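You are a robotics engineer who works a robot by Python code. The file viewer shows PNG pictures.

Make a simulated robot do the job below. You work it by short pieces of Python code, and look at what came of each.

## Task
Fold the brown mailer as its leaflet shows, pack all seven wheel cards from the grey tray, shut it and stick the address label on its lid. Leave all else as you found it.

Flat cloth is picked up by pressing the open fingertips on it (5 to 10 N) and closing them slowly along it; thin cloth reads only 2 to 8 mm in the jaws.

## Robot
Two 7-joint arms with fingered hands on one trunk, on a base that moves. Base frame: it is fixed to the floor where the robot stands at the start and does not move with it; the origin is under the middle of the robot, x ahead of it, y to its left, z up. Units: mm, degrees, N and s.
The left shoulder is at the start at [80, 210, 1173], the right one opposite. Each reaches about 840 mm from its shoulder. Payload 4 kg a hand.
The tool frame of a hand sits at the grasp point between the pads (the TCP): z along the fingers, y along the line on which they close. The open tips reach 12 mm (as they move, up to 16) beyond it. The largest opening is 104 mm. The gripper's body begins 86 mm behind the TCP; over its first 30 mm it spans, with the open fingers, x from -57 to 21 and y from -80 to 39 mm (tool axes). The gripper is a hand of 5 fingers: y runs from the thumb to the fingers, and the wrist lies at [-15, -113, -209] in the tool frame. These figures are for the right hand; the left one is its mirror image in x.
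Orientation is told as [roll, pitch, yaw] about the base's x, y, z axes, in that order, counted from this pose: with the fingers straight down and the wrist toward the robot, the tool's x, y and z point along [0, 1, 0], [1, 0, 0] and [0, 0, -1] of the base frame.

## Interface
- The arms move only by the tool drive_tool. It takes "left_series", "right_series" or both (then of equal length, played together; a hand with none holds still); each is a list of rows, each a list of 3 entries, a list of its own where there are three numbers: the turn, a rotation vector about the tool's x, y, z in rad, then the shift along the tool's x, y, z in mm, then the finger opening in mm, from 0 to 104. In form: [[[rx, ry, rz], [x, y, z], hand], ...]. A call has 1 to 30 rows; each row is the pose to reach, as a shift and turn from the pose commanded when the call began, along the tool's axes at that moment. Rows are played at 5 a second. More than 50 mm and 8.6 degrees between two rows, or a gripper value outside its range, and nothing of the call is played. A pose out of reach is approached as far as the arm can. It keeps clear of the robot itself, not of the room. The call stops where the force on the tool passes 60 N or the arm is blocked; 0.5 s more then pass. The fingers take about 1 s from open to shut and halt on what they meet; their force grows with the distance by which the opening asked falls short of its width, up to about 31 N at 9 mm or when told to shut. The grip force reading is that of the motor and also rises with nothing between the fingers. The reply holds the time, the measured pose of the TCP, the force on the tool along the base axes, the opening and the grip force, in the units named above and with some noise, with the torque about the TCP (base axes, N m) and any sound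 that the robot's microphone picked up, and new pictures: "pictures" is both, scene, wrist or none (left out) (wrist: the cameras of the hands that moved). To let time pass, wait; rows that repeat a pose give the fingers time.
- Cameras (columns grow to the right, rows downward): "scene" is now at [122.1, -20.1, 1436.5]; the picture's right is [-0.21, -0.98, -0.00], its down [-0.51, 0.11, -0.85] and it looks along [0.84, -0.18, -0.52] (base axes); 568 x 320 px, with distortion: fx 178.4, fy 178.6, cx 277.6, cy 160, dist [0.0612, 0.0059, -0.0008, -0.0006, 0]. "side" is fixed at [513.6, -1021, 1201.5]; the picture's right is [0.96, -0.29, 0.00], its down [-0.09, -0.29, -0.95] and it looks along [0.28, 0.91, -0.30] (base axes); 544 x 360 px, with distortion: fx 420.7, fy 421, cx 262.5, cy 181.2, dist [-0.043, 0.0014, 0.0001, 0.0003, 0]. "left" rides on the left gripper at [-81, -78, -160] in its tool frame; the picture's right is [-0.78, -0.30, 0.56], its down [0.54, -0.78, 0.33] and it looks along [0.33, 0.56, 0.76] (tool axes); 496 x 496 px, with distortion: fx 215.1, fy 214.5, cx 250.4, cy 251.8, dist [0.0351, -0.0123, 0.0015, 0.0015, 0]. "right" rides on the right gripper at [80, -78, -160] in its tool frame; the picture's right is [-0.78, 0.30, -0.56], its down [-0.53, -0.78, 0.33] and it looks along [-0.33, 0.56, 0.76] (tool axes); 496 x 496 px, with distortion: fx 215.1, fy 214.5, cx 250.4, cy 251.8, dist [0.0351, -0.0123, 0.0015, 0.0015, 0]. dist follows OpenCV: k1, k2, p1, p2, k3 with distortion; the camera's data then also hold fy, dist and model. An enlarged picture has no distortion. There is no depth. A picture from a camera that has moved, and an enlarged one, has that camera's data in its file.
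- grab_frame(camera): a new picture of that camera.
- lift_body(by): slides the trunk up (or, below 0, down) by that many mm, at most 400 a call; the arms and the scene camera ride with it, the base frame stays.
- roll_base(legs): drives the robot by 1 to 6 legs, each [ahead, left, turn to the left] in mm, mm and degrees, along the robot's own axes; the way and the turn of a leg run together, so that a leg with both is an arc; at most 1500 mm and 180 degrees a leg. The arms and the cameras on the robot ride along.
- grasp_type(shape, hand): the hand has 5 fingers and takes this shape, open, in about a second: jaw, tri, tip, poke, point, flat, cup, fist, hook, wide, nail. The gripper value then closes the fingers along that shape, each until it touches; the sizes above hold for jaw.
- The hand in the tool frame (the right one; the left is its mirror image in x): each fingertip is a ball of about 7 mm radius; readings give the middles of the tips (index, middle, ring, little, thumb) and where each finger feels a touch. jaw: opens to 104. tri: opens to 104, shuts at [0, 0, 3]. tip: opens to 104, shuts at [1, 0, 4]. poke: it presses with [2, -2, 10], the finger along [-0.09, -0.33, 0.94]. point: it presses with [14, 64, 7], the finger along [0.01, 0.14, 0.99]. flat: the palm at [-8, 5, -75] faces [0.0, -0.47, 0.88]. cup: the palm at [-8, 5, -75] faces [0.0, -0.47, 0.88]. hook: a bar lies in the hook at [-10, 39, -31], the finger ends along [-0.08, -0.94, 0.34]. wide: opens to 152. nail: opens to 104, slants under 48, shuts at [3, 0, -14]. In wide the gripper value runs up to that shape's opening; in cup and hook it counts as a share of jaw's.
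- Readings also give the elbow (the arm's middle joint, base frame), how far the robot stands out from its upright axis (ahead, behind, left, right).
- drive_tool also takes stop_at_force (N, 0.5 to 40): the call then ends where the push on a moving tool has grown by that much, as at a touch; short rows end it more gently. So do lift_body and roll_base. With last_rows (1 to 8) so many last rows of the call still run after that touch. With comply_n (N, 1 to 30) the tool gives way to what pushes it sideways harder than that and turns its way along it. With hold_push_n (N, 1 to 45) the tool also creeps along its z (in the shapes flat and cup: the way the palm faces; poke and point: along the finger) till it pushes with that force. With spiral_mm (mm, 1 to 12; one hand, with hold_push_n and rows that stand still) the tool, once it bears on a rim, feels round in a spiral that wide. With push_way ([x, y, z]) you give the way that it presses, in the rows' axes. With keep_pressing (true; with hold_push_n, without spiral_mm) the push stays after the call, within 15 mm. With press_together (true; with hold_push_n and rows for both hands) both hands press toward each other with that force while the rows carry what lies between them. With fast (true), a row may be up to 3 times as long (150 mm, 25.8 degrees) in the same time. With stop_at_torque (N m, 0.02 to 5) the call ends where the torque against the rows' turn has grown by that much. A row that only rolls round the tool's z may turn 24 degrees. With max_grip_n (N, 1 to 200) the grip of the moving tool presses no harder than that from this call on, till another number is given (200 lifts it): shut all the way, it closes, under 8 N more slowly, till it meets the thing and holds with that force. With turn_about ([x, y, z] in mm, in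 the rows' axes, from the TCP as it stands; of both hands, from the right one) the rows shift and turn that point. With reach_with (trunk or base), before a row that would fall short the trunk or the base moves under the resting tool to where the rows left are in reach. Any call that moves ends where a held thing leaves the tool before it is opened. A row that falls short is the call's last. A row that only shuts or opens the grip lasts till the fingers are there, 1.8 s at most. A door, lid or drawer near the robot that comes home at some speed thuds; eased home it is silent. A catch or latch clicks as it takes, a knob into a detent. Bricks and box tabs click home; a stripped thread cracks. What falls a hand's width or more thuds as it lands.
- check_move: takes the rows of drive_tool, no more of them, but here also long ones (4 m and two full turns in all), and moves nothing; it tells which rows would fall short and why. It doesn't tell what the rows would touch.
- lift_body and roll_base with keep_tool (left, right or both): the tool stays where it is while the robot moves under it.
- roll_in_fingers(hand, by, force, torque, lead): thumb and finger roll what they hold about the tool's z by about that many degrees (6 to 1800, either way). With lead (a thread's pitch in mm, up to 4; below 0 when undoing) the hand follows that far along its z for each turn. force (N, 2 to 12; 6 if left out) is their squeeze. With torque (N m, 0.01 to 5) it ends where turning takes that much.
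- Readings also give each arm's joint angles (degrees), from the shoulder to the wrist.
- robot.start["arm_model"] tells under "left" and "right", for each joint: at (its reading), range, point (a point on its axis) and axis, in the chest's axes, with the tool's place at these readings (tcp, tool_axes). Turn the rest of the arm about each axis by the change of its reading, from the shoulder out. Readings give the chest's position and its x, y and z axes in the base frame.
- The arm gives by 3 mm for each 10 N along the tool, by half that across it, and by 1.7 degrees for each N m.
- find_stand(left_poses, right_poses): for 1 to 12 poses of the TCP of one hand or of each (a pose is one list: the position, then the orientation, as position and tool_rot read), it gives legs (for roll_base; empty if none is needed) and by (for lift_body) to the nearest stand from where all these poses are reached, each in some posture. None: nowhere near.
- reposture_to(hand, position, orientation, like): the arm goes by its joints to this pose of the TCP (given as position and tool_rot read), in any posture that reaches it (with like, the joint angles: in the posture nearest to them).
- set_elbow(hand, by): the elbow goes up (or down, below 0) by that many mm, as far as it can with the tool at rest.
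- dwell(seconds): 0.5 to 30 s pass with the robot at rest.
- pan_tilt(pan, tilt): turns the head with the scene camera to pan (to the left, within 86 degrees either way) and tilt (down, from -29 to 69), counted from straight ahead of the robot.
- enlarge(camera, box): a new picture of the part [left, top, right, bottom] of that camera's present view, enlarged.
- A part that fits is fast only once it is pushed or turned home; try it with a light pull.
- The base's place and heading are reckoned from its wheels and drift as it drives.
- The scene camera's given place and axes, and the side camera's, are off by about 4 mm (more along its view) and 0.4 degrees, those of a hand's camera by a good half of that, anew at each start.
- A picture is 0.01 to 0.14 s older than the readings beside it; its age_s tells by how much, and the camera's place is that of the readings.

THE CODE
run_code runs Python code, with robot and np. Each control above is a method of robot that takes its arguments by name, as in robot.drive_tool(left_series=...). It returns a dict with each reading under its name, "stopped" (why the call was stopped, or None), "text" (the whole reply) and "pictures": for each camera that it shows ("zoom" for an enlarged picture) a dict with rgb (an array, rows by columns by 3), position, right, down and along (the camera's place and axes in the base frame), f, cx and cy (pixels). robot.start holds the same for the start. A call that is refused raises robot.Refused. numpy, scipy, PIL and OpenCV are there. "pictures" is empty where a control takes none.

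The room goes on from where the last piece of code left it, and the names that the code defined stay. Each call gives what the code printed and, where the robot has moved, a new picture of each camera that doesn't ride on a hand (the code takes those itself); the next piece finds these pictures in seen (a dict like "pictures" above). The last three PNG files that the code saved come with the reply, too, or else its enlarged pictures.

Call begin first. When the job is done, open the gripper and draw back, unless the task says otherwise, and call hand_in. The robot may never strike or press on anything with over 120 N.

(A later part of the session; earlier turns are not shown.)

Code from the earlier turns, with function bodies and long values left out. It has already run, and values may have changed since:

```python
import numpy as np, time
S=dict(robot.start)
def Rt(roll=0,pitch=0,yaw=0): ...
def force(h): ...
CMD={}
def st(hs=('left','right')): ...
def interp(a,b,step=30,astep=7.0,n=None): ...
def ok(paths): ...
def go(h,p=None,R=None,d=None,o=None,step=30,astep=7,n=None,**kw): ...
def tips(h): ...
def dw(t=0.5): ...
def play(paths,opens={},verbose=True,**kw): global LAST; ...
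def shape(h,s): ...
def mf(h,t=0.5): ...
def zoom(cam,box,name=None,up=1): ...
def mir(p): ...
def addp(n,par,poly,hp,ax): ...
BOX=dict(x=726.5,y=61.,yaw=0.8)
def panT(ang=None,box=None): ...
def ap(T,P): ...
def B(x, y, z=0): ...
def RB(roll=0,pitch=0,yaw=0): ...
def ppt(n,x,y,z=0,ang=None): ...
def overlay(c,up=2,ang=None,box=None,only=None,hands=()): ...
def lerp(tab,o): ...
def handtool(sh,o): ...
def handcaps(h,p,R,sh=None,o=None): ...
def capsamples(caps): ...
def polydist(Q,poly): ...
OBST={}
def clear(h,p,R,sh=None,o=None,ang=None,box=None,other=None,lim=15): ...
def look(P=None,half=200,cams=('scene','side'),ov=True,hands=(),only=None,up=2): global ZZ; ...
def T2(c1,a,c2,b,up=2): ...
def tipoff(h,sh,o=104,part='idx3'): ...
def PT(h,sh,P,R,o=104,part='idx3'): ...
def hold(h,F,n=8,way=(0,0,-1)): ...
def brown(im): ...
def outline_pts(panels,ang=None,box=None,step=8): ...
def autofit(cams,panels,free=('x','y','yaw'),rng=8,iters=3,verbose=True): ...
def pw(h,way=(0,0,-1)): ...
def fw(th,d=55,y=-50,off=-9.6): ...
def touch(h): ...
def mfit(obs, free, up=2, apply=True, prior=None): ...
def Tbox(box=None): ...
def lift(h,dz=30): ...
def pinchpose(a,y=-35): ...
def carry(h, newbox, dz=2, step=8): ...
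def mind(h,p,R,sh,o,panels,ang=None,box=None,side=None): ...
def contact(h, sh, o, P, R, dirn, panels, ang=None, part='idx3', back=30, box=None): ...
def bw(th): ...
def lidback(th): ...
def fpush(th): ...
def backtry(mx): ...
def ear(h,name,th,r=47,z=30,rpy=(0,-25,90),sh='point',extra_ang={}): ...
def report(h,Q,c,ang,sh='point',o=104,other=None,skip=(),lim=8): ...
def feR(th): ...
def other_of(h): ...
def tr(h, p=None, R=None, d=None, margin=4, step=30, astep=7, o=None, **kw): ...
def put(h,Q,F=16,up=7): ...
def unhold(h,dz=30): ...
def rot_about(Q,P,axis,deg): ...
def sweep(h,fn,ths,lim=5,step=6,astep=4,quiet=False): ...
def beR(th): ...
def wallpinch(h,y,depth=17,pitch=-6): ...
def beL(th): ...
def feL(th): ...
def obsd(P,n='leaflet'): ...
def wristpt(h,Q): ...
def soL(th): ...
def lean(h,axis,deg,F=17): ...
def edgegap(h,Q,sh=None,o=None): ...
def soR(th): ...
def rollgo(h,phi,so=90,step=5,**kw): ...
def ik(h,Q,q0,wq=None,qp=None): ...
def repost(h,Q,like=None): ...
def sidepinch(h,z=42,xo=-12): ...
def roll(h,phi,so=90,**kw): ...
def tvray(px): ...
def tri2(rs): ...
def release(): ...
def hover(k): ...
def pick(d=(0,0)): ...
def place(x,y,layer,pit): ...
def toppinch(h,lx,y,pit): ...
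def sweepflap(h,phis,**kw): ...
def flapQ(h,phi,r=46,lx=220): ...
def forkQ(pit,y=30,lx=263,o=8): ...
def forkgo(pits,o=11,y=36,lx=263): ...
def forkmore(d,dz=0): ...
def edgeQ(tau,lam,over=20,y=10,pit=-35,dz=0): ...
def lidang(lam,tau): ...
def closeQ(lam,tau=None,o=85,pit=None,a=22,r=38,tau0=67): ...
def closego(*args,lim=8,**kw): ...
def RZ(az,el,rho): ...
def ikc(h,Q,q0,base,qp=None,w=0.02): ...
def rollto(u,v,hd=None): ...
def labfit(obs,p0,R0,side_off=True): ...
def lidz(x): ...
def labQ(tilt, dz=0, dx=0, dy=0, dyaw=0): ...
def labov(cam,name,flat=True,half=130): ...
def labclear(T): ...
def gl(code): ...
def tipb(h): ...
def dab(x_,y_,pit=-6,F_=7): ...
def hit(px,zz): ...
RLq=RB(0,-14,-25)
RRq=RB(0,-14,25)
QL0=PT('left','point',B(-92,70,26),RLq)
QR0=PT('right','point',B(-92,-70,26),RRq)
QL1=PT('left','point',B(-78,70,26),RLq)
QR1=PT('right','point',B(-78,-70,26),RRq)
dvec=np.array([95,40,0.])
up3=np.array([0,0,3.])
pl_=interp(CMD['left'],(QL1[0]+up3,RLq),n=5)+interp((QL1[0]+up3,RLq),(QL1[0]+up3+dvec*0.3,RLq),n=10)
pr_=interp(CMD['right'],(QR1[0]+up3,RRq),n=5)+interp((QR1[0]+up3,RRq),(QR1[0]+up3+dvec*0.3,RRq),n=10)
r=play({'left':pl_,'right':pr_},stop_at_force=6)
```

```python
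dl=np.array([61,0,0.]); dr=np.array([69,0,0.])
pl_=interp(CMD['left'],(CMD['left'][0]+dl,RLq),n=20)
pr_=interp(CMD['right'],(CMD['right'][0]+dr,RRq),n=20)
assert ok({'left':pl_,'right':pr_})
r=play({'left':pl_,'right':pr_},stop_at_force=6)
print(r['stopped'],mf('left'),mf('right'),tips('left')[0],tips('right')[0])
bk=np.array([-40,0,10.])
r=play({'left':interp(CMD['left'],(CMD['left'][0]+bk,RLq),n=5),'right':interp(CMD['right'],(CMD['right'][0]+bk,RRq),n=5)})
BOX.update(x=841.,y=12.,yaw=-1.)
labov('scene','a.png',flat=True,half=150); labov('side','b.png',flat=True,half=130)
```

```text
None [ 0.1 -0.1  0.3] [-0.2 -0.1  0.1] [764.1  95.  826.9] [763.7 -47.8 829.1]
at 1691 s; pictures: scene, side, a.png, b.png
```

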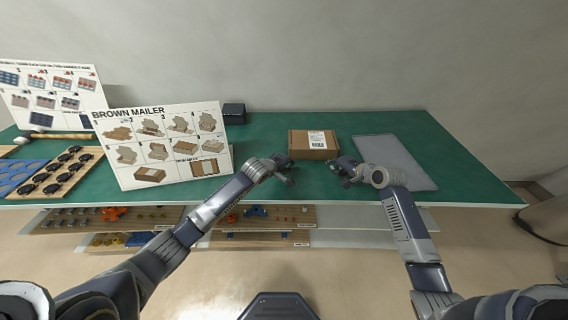

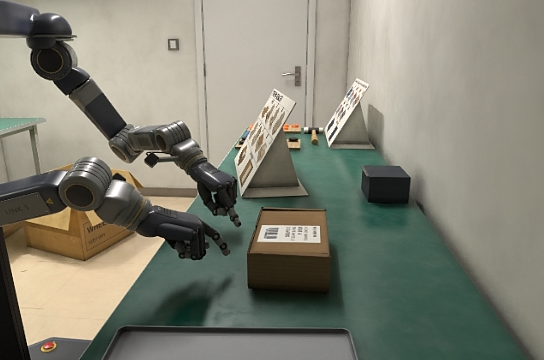

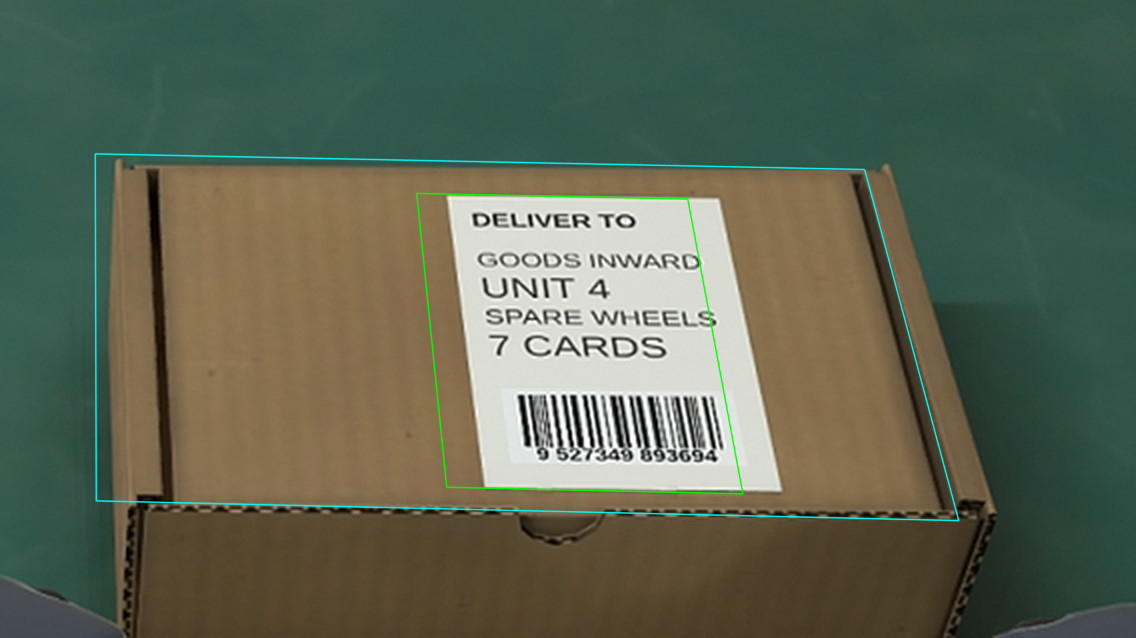

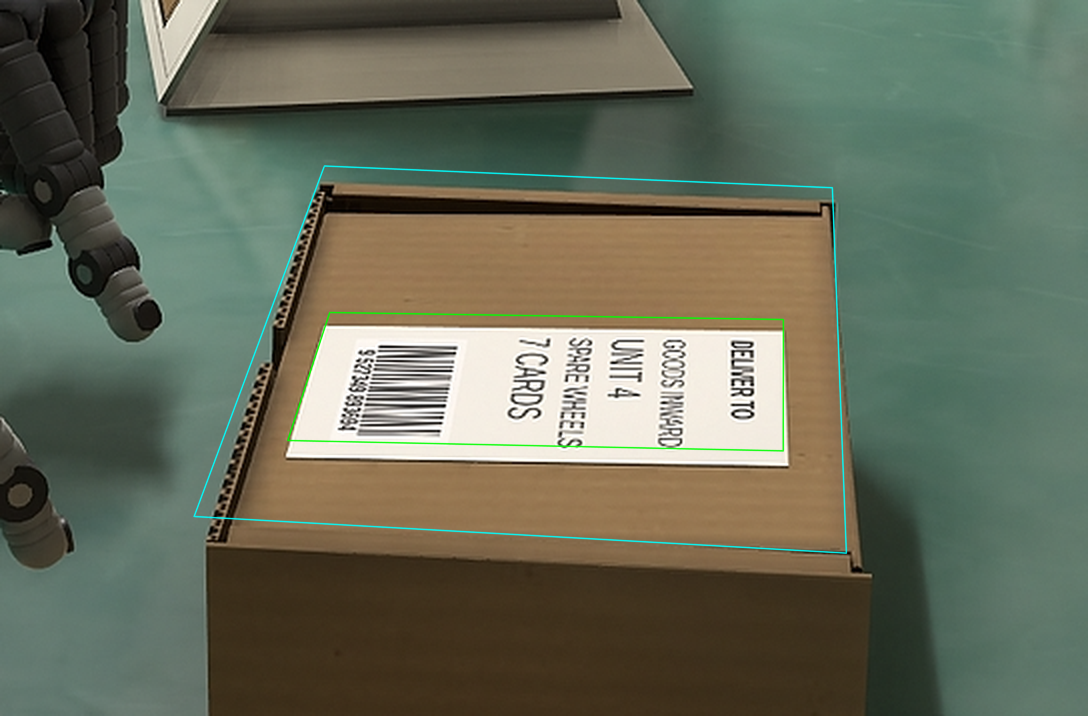

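```python
BOX.update(x=841.,y=4.5,yaw=-0.6)
tr('left',CMD['left'][0]+np.array([-30,10,90]),RLq)
tr('left',np.array([600,270,980.]),Rt(0,-10,-45))
Rs=RB(0,-12,48)
Qs0=PT('right','point',B(0,-131,40),Rs); Qs1=PT('right','point',B(0,-116,40),Rs)
print(list(OBST), clear('right',*Qs0,lim=30)[:10])
qq=np.array(S['right_joint angles'])
for dd in (0,54):
    qq,e_=ik('right',(Qs1[0]+np.array([0,dd,0]),Rs),qq); print(qq.round(),round(e_,1))
tr('right',CMD['right'][0]+np.array([0,-10,85]),RRq)
tr('right',Qs0[0]+np.array([0,-5,75]),Rs)
tr('right',*Qs0,step=15)
print(tipb('right'),force('right'))
look(B(0,-60,40),half=170,cams=('scene','side'),ov=False)
```

```text
['leaflet', 'tray', 'wall', 'disp', 'stand'] [(14.9, 'soR', 'idx3'), (17.6, 'beR', 'idx3'), (17.8, 'feR', 'idx3'), (20.5, 'soR', 'idx2'), (21.5, 'siR', 'idx3'), (23.1, 'feR', 'idx2'), (24.1, 'beR', 'idx2'), (25.9, 'spR', 'idx2'), (26.9, 'spR', 'idx3'), (27.0, 'siR', 'idx2')]
[ 25.  73. -25.   2.  76. -64. -90.] 4.2
[ 23.  66. -27.  17.  73. -63. -78.] 0.0
CHECK: right hand would fall short: row 3, 4, 5 (row 3: joint 4 at its end (1 is at the shoulder); short by 8.0 mm and 0.0 degrees; the last pose is in reach with the trunk moved by -50.0 mm; with reach_with the robot looks for a place from which the rows are in reach)
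right fingertips at the last pose, as now bent (base frame): [[726.0, -443.0, 840.0], [663.0, -497.0, 882.0], [666.0, -512.0, 887.0], [669.0, -524.0, 891.0], [690.0, -454.0, 860.0]]
Traceback (most recent call last):
  File "code221", line 12, in <module>
    tr('right',*Qs0,step=15)
    ~~^^^^^^^^^^^^^^^^^^^^^^
  File "code61", line 11, in tr
    return go(h,T[0],T[1],step=step,astep=astep,o=o,**kw)
  File "code12", line 19, in go
    if not ok({h:path}): raise Bad('unreachable')
                         ^^^^^^^^^^^^^^^^^^^^^^^^
Bad: unreachable
at 1698 s; pictures: scene, side
```

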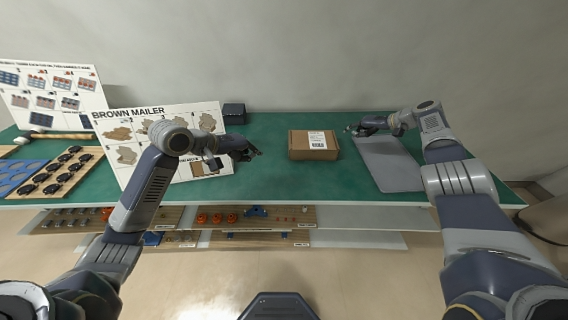

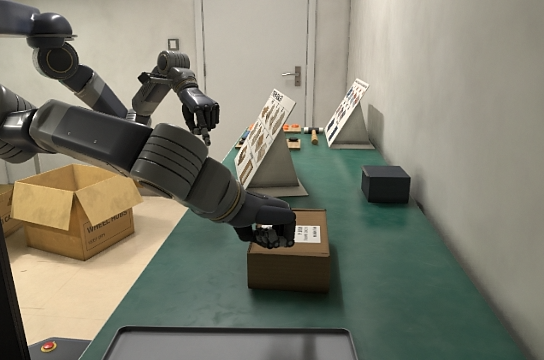

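```python
Rs=RB(0,-14,30)
Qs0=PT('right','point',B(-2,-131,40),Rs); Qs1=PT('right','point',B(-2,-116,40),Rs)
print(clear('right',*Qs1,lim=20)[:14])
qq=np.array(S['right_joint angles'])
for Q_ in (Qs0,(Qs1[0]+np.array([0,54,0]),Rs)):
    qq,e_=ik('right',Q_,qq); print(qq.round(),round(e_,1))
tr('right',Qs0[0]+np.array([0,-5,70]),Rs)
tr('right',*Qs0,step=15)
print(tipb('right'),force('right'))
look(B(0,-60,40),half=170,cams=('scene','side'),ov=False)
```

```text
[(-0.1, 'soR', 'idx3'), (2.7, 'feR', 'idx3'), (3.5, 'beR', 'idx3'), (4.1, 'soR', 'idx2'), (6.5, 'siR', 'idx3'), (6.6, 'feR', 'idx2'), (10.6, 'siR', 'idx2'), (10.8, 'beR', 'idx2'), (10.8, 'spR', 'idx2'), (12.7, 'soR', 'idx1'), (13.1, 'lfR', 'idx3'), (14.0, 'spR', 'idx1'), (14.1, 'spR', 'idx3'), (14.7, 'soR', 'th3')]
[ 38.  55. -41.  41.  73. -53. -56.] 0.0
[ 35.  51. -45.  50.  65. -49. -43.] 0.0
[  -0.4 -130.2   38. ] [-0.2  0.8 -0.4]
at 1700 s; pictures: scene, side, a.png, b.png
```

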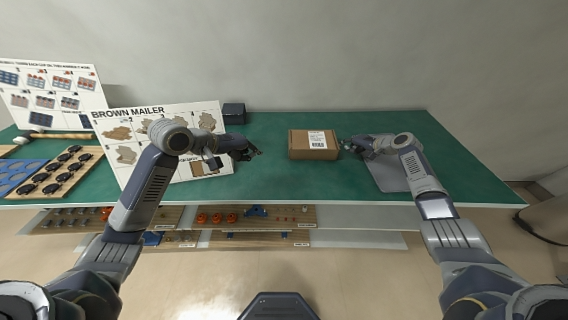

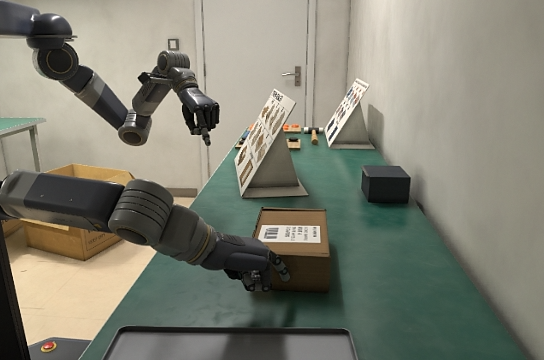

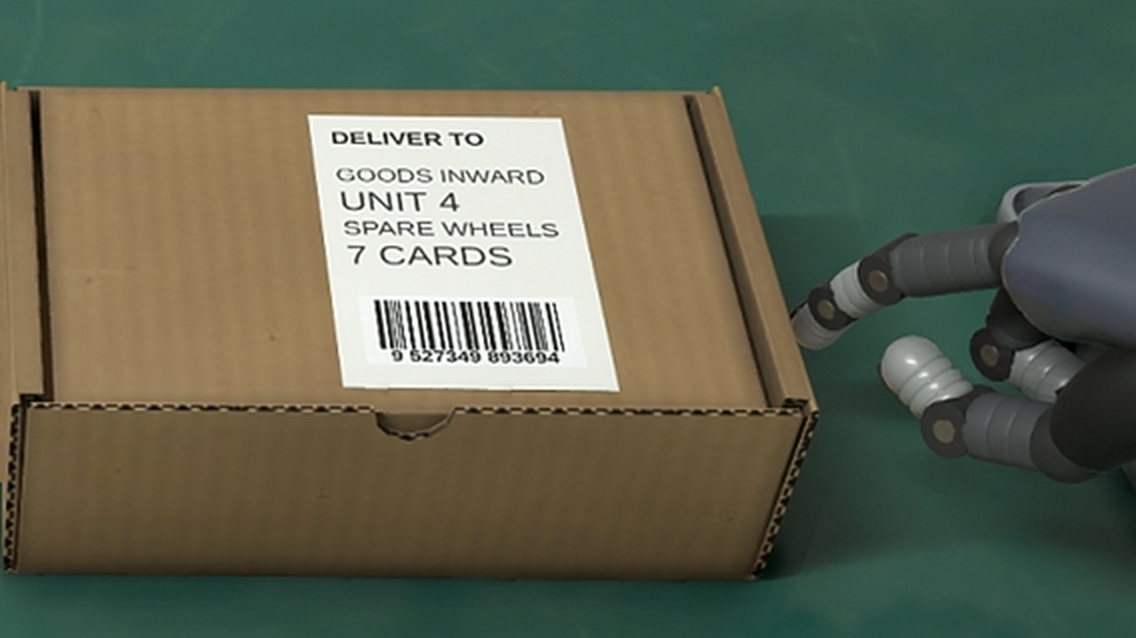

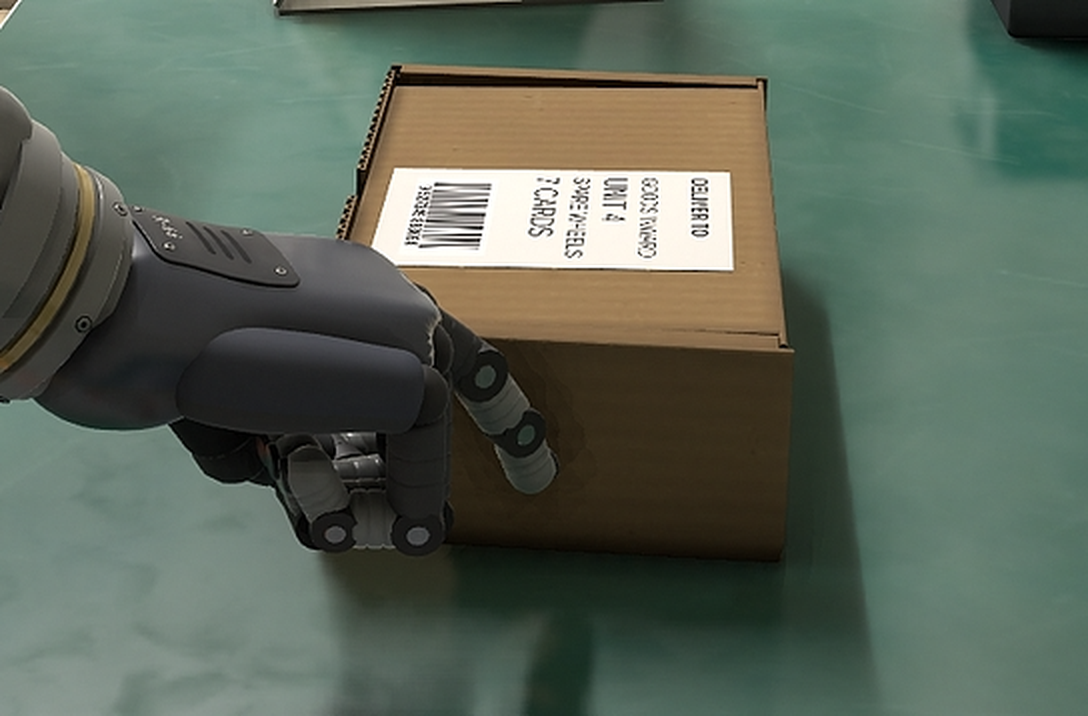

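```python
sh3=np.array([3,0,0.])
pth=interp(CMD['right'],(Qs1[0]+sh3,Rs),n=5)+interp((Qs1[0]+sh3,Rs),(Qs1[0]+sh3+np.array([0,50,0]),Rs),n=18)
assert ok({'right':pth})
r=play({'right':pth},stop_at_force=6); print(r['stopped'],mf('right'))
go('right',d=[-10,-30,8],step=10)
BOX.update(y=54.)
tr('right',d=[-30,-15,90],step=20)
tr('right',np.array([580,-220,990.]),Rt(0,-10,35))
shape('left','jaw'); shape('right','jaw')
dw(8); st()
look(B(0,0,40),half=160,cams=('scene','side'),ov=False)
labov('scene','c.png',flat=True,half=150)
```

```text
None [-0.   0.1 -0. ]
L p [599.9 269.6 979.6] rpy [  0.2 -10.2 -45.1] F [ 0.1  0.6 -0.8] w 103.3 gf 0.0 jaw q [ 43  48 -52 106  57 -82 -10] elb [323. 519. 969.]
R p [ 580.3 -218.9  989.8] rpy [ -0.5 -10.2  34.9] F [-0.3  0.7 -0.7] w 98.9 gf 0.3 jaw q [ 76  54 -48  94  78 -88 -35] elb [ 228. -291.  995.]
at 1721 s; pictures: scene, side, a.png, b.png, c.png
```

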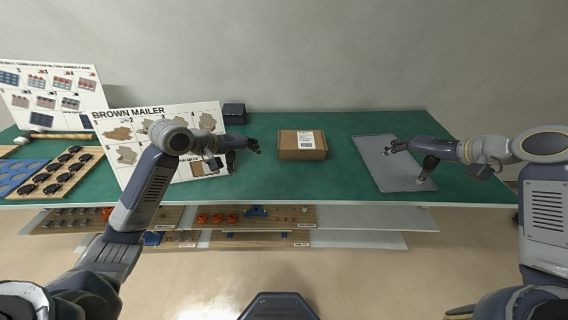

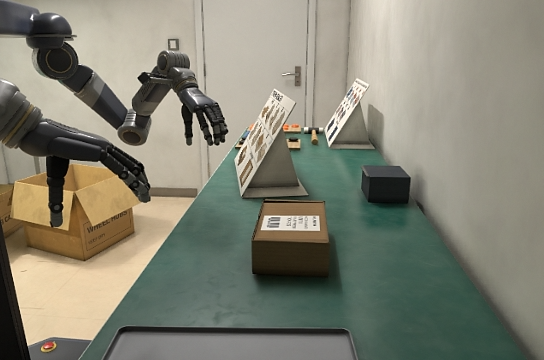

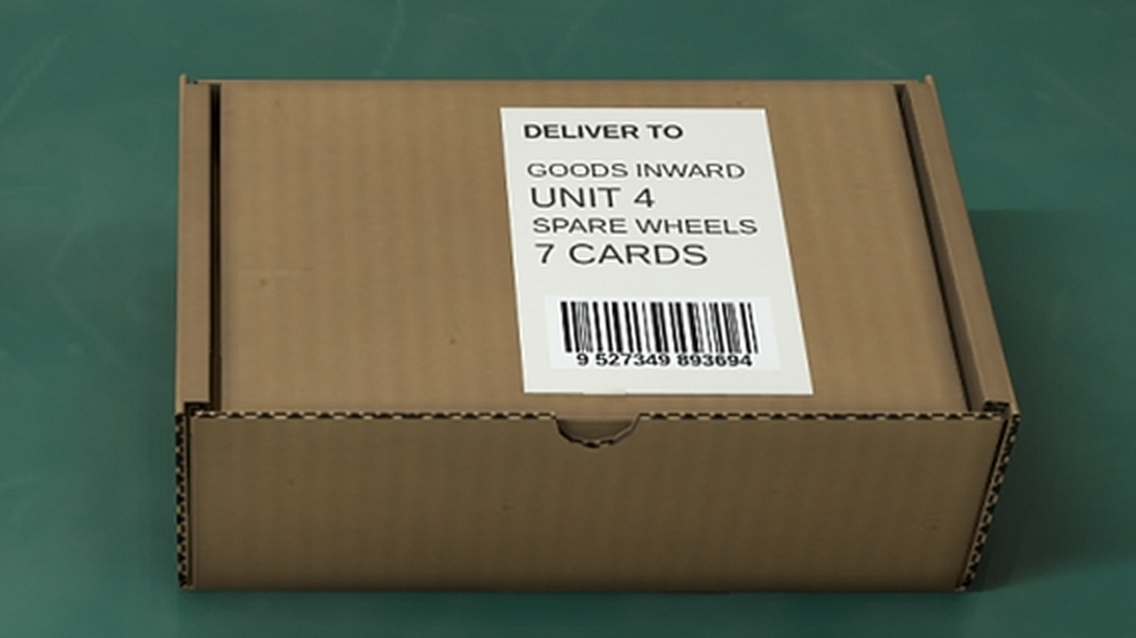

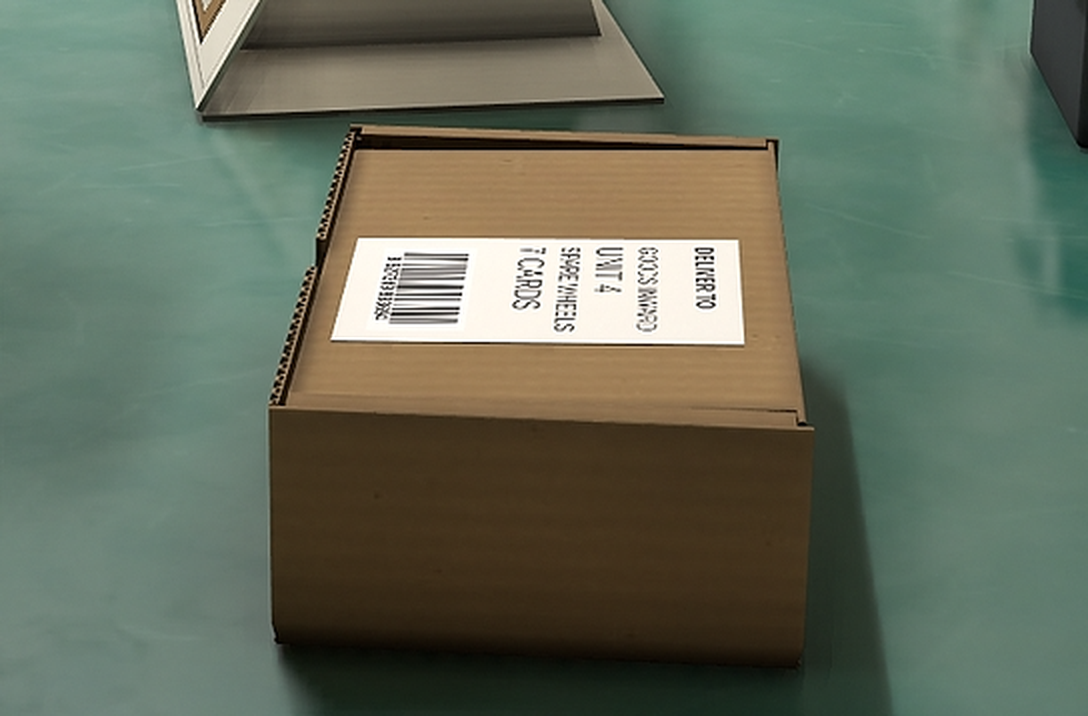

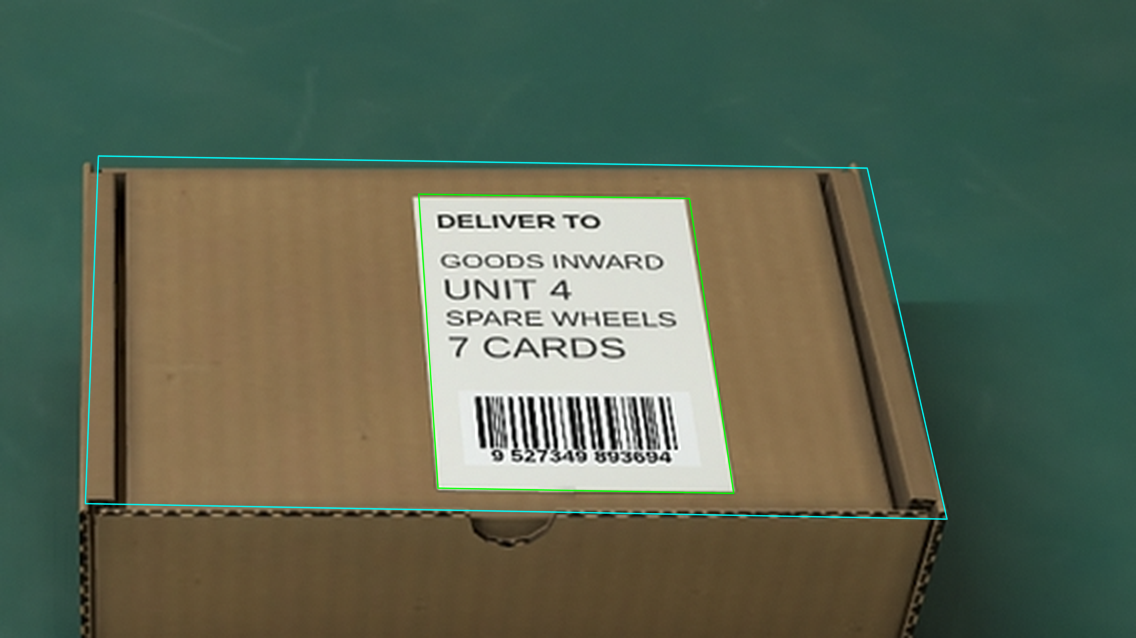

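Request:
hand_in()

```text
Handed in.
```

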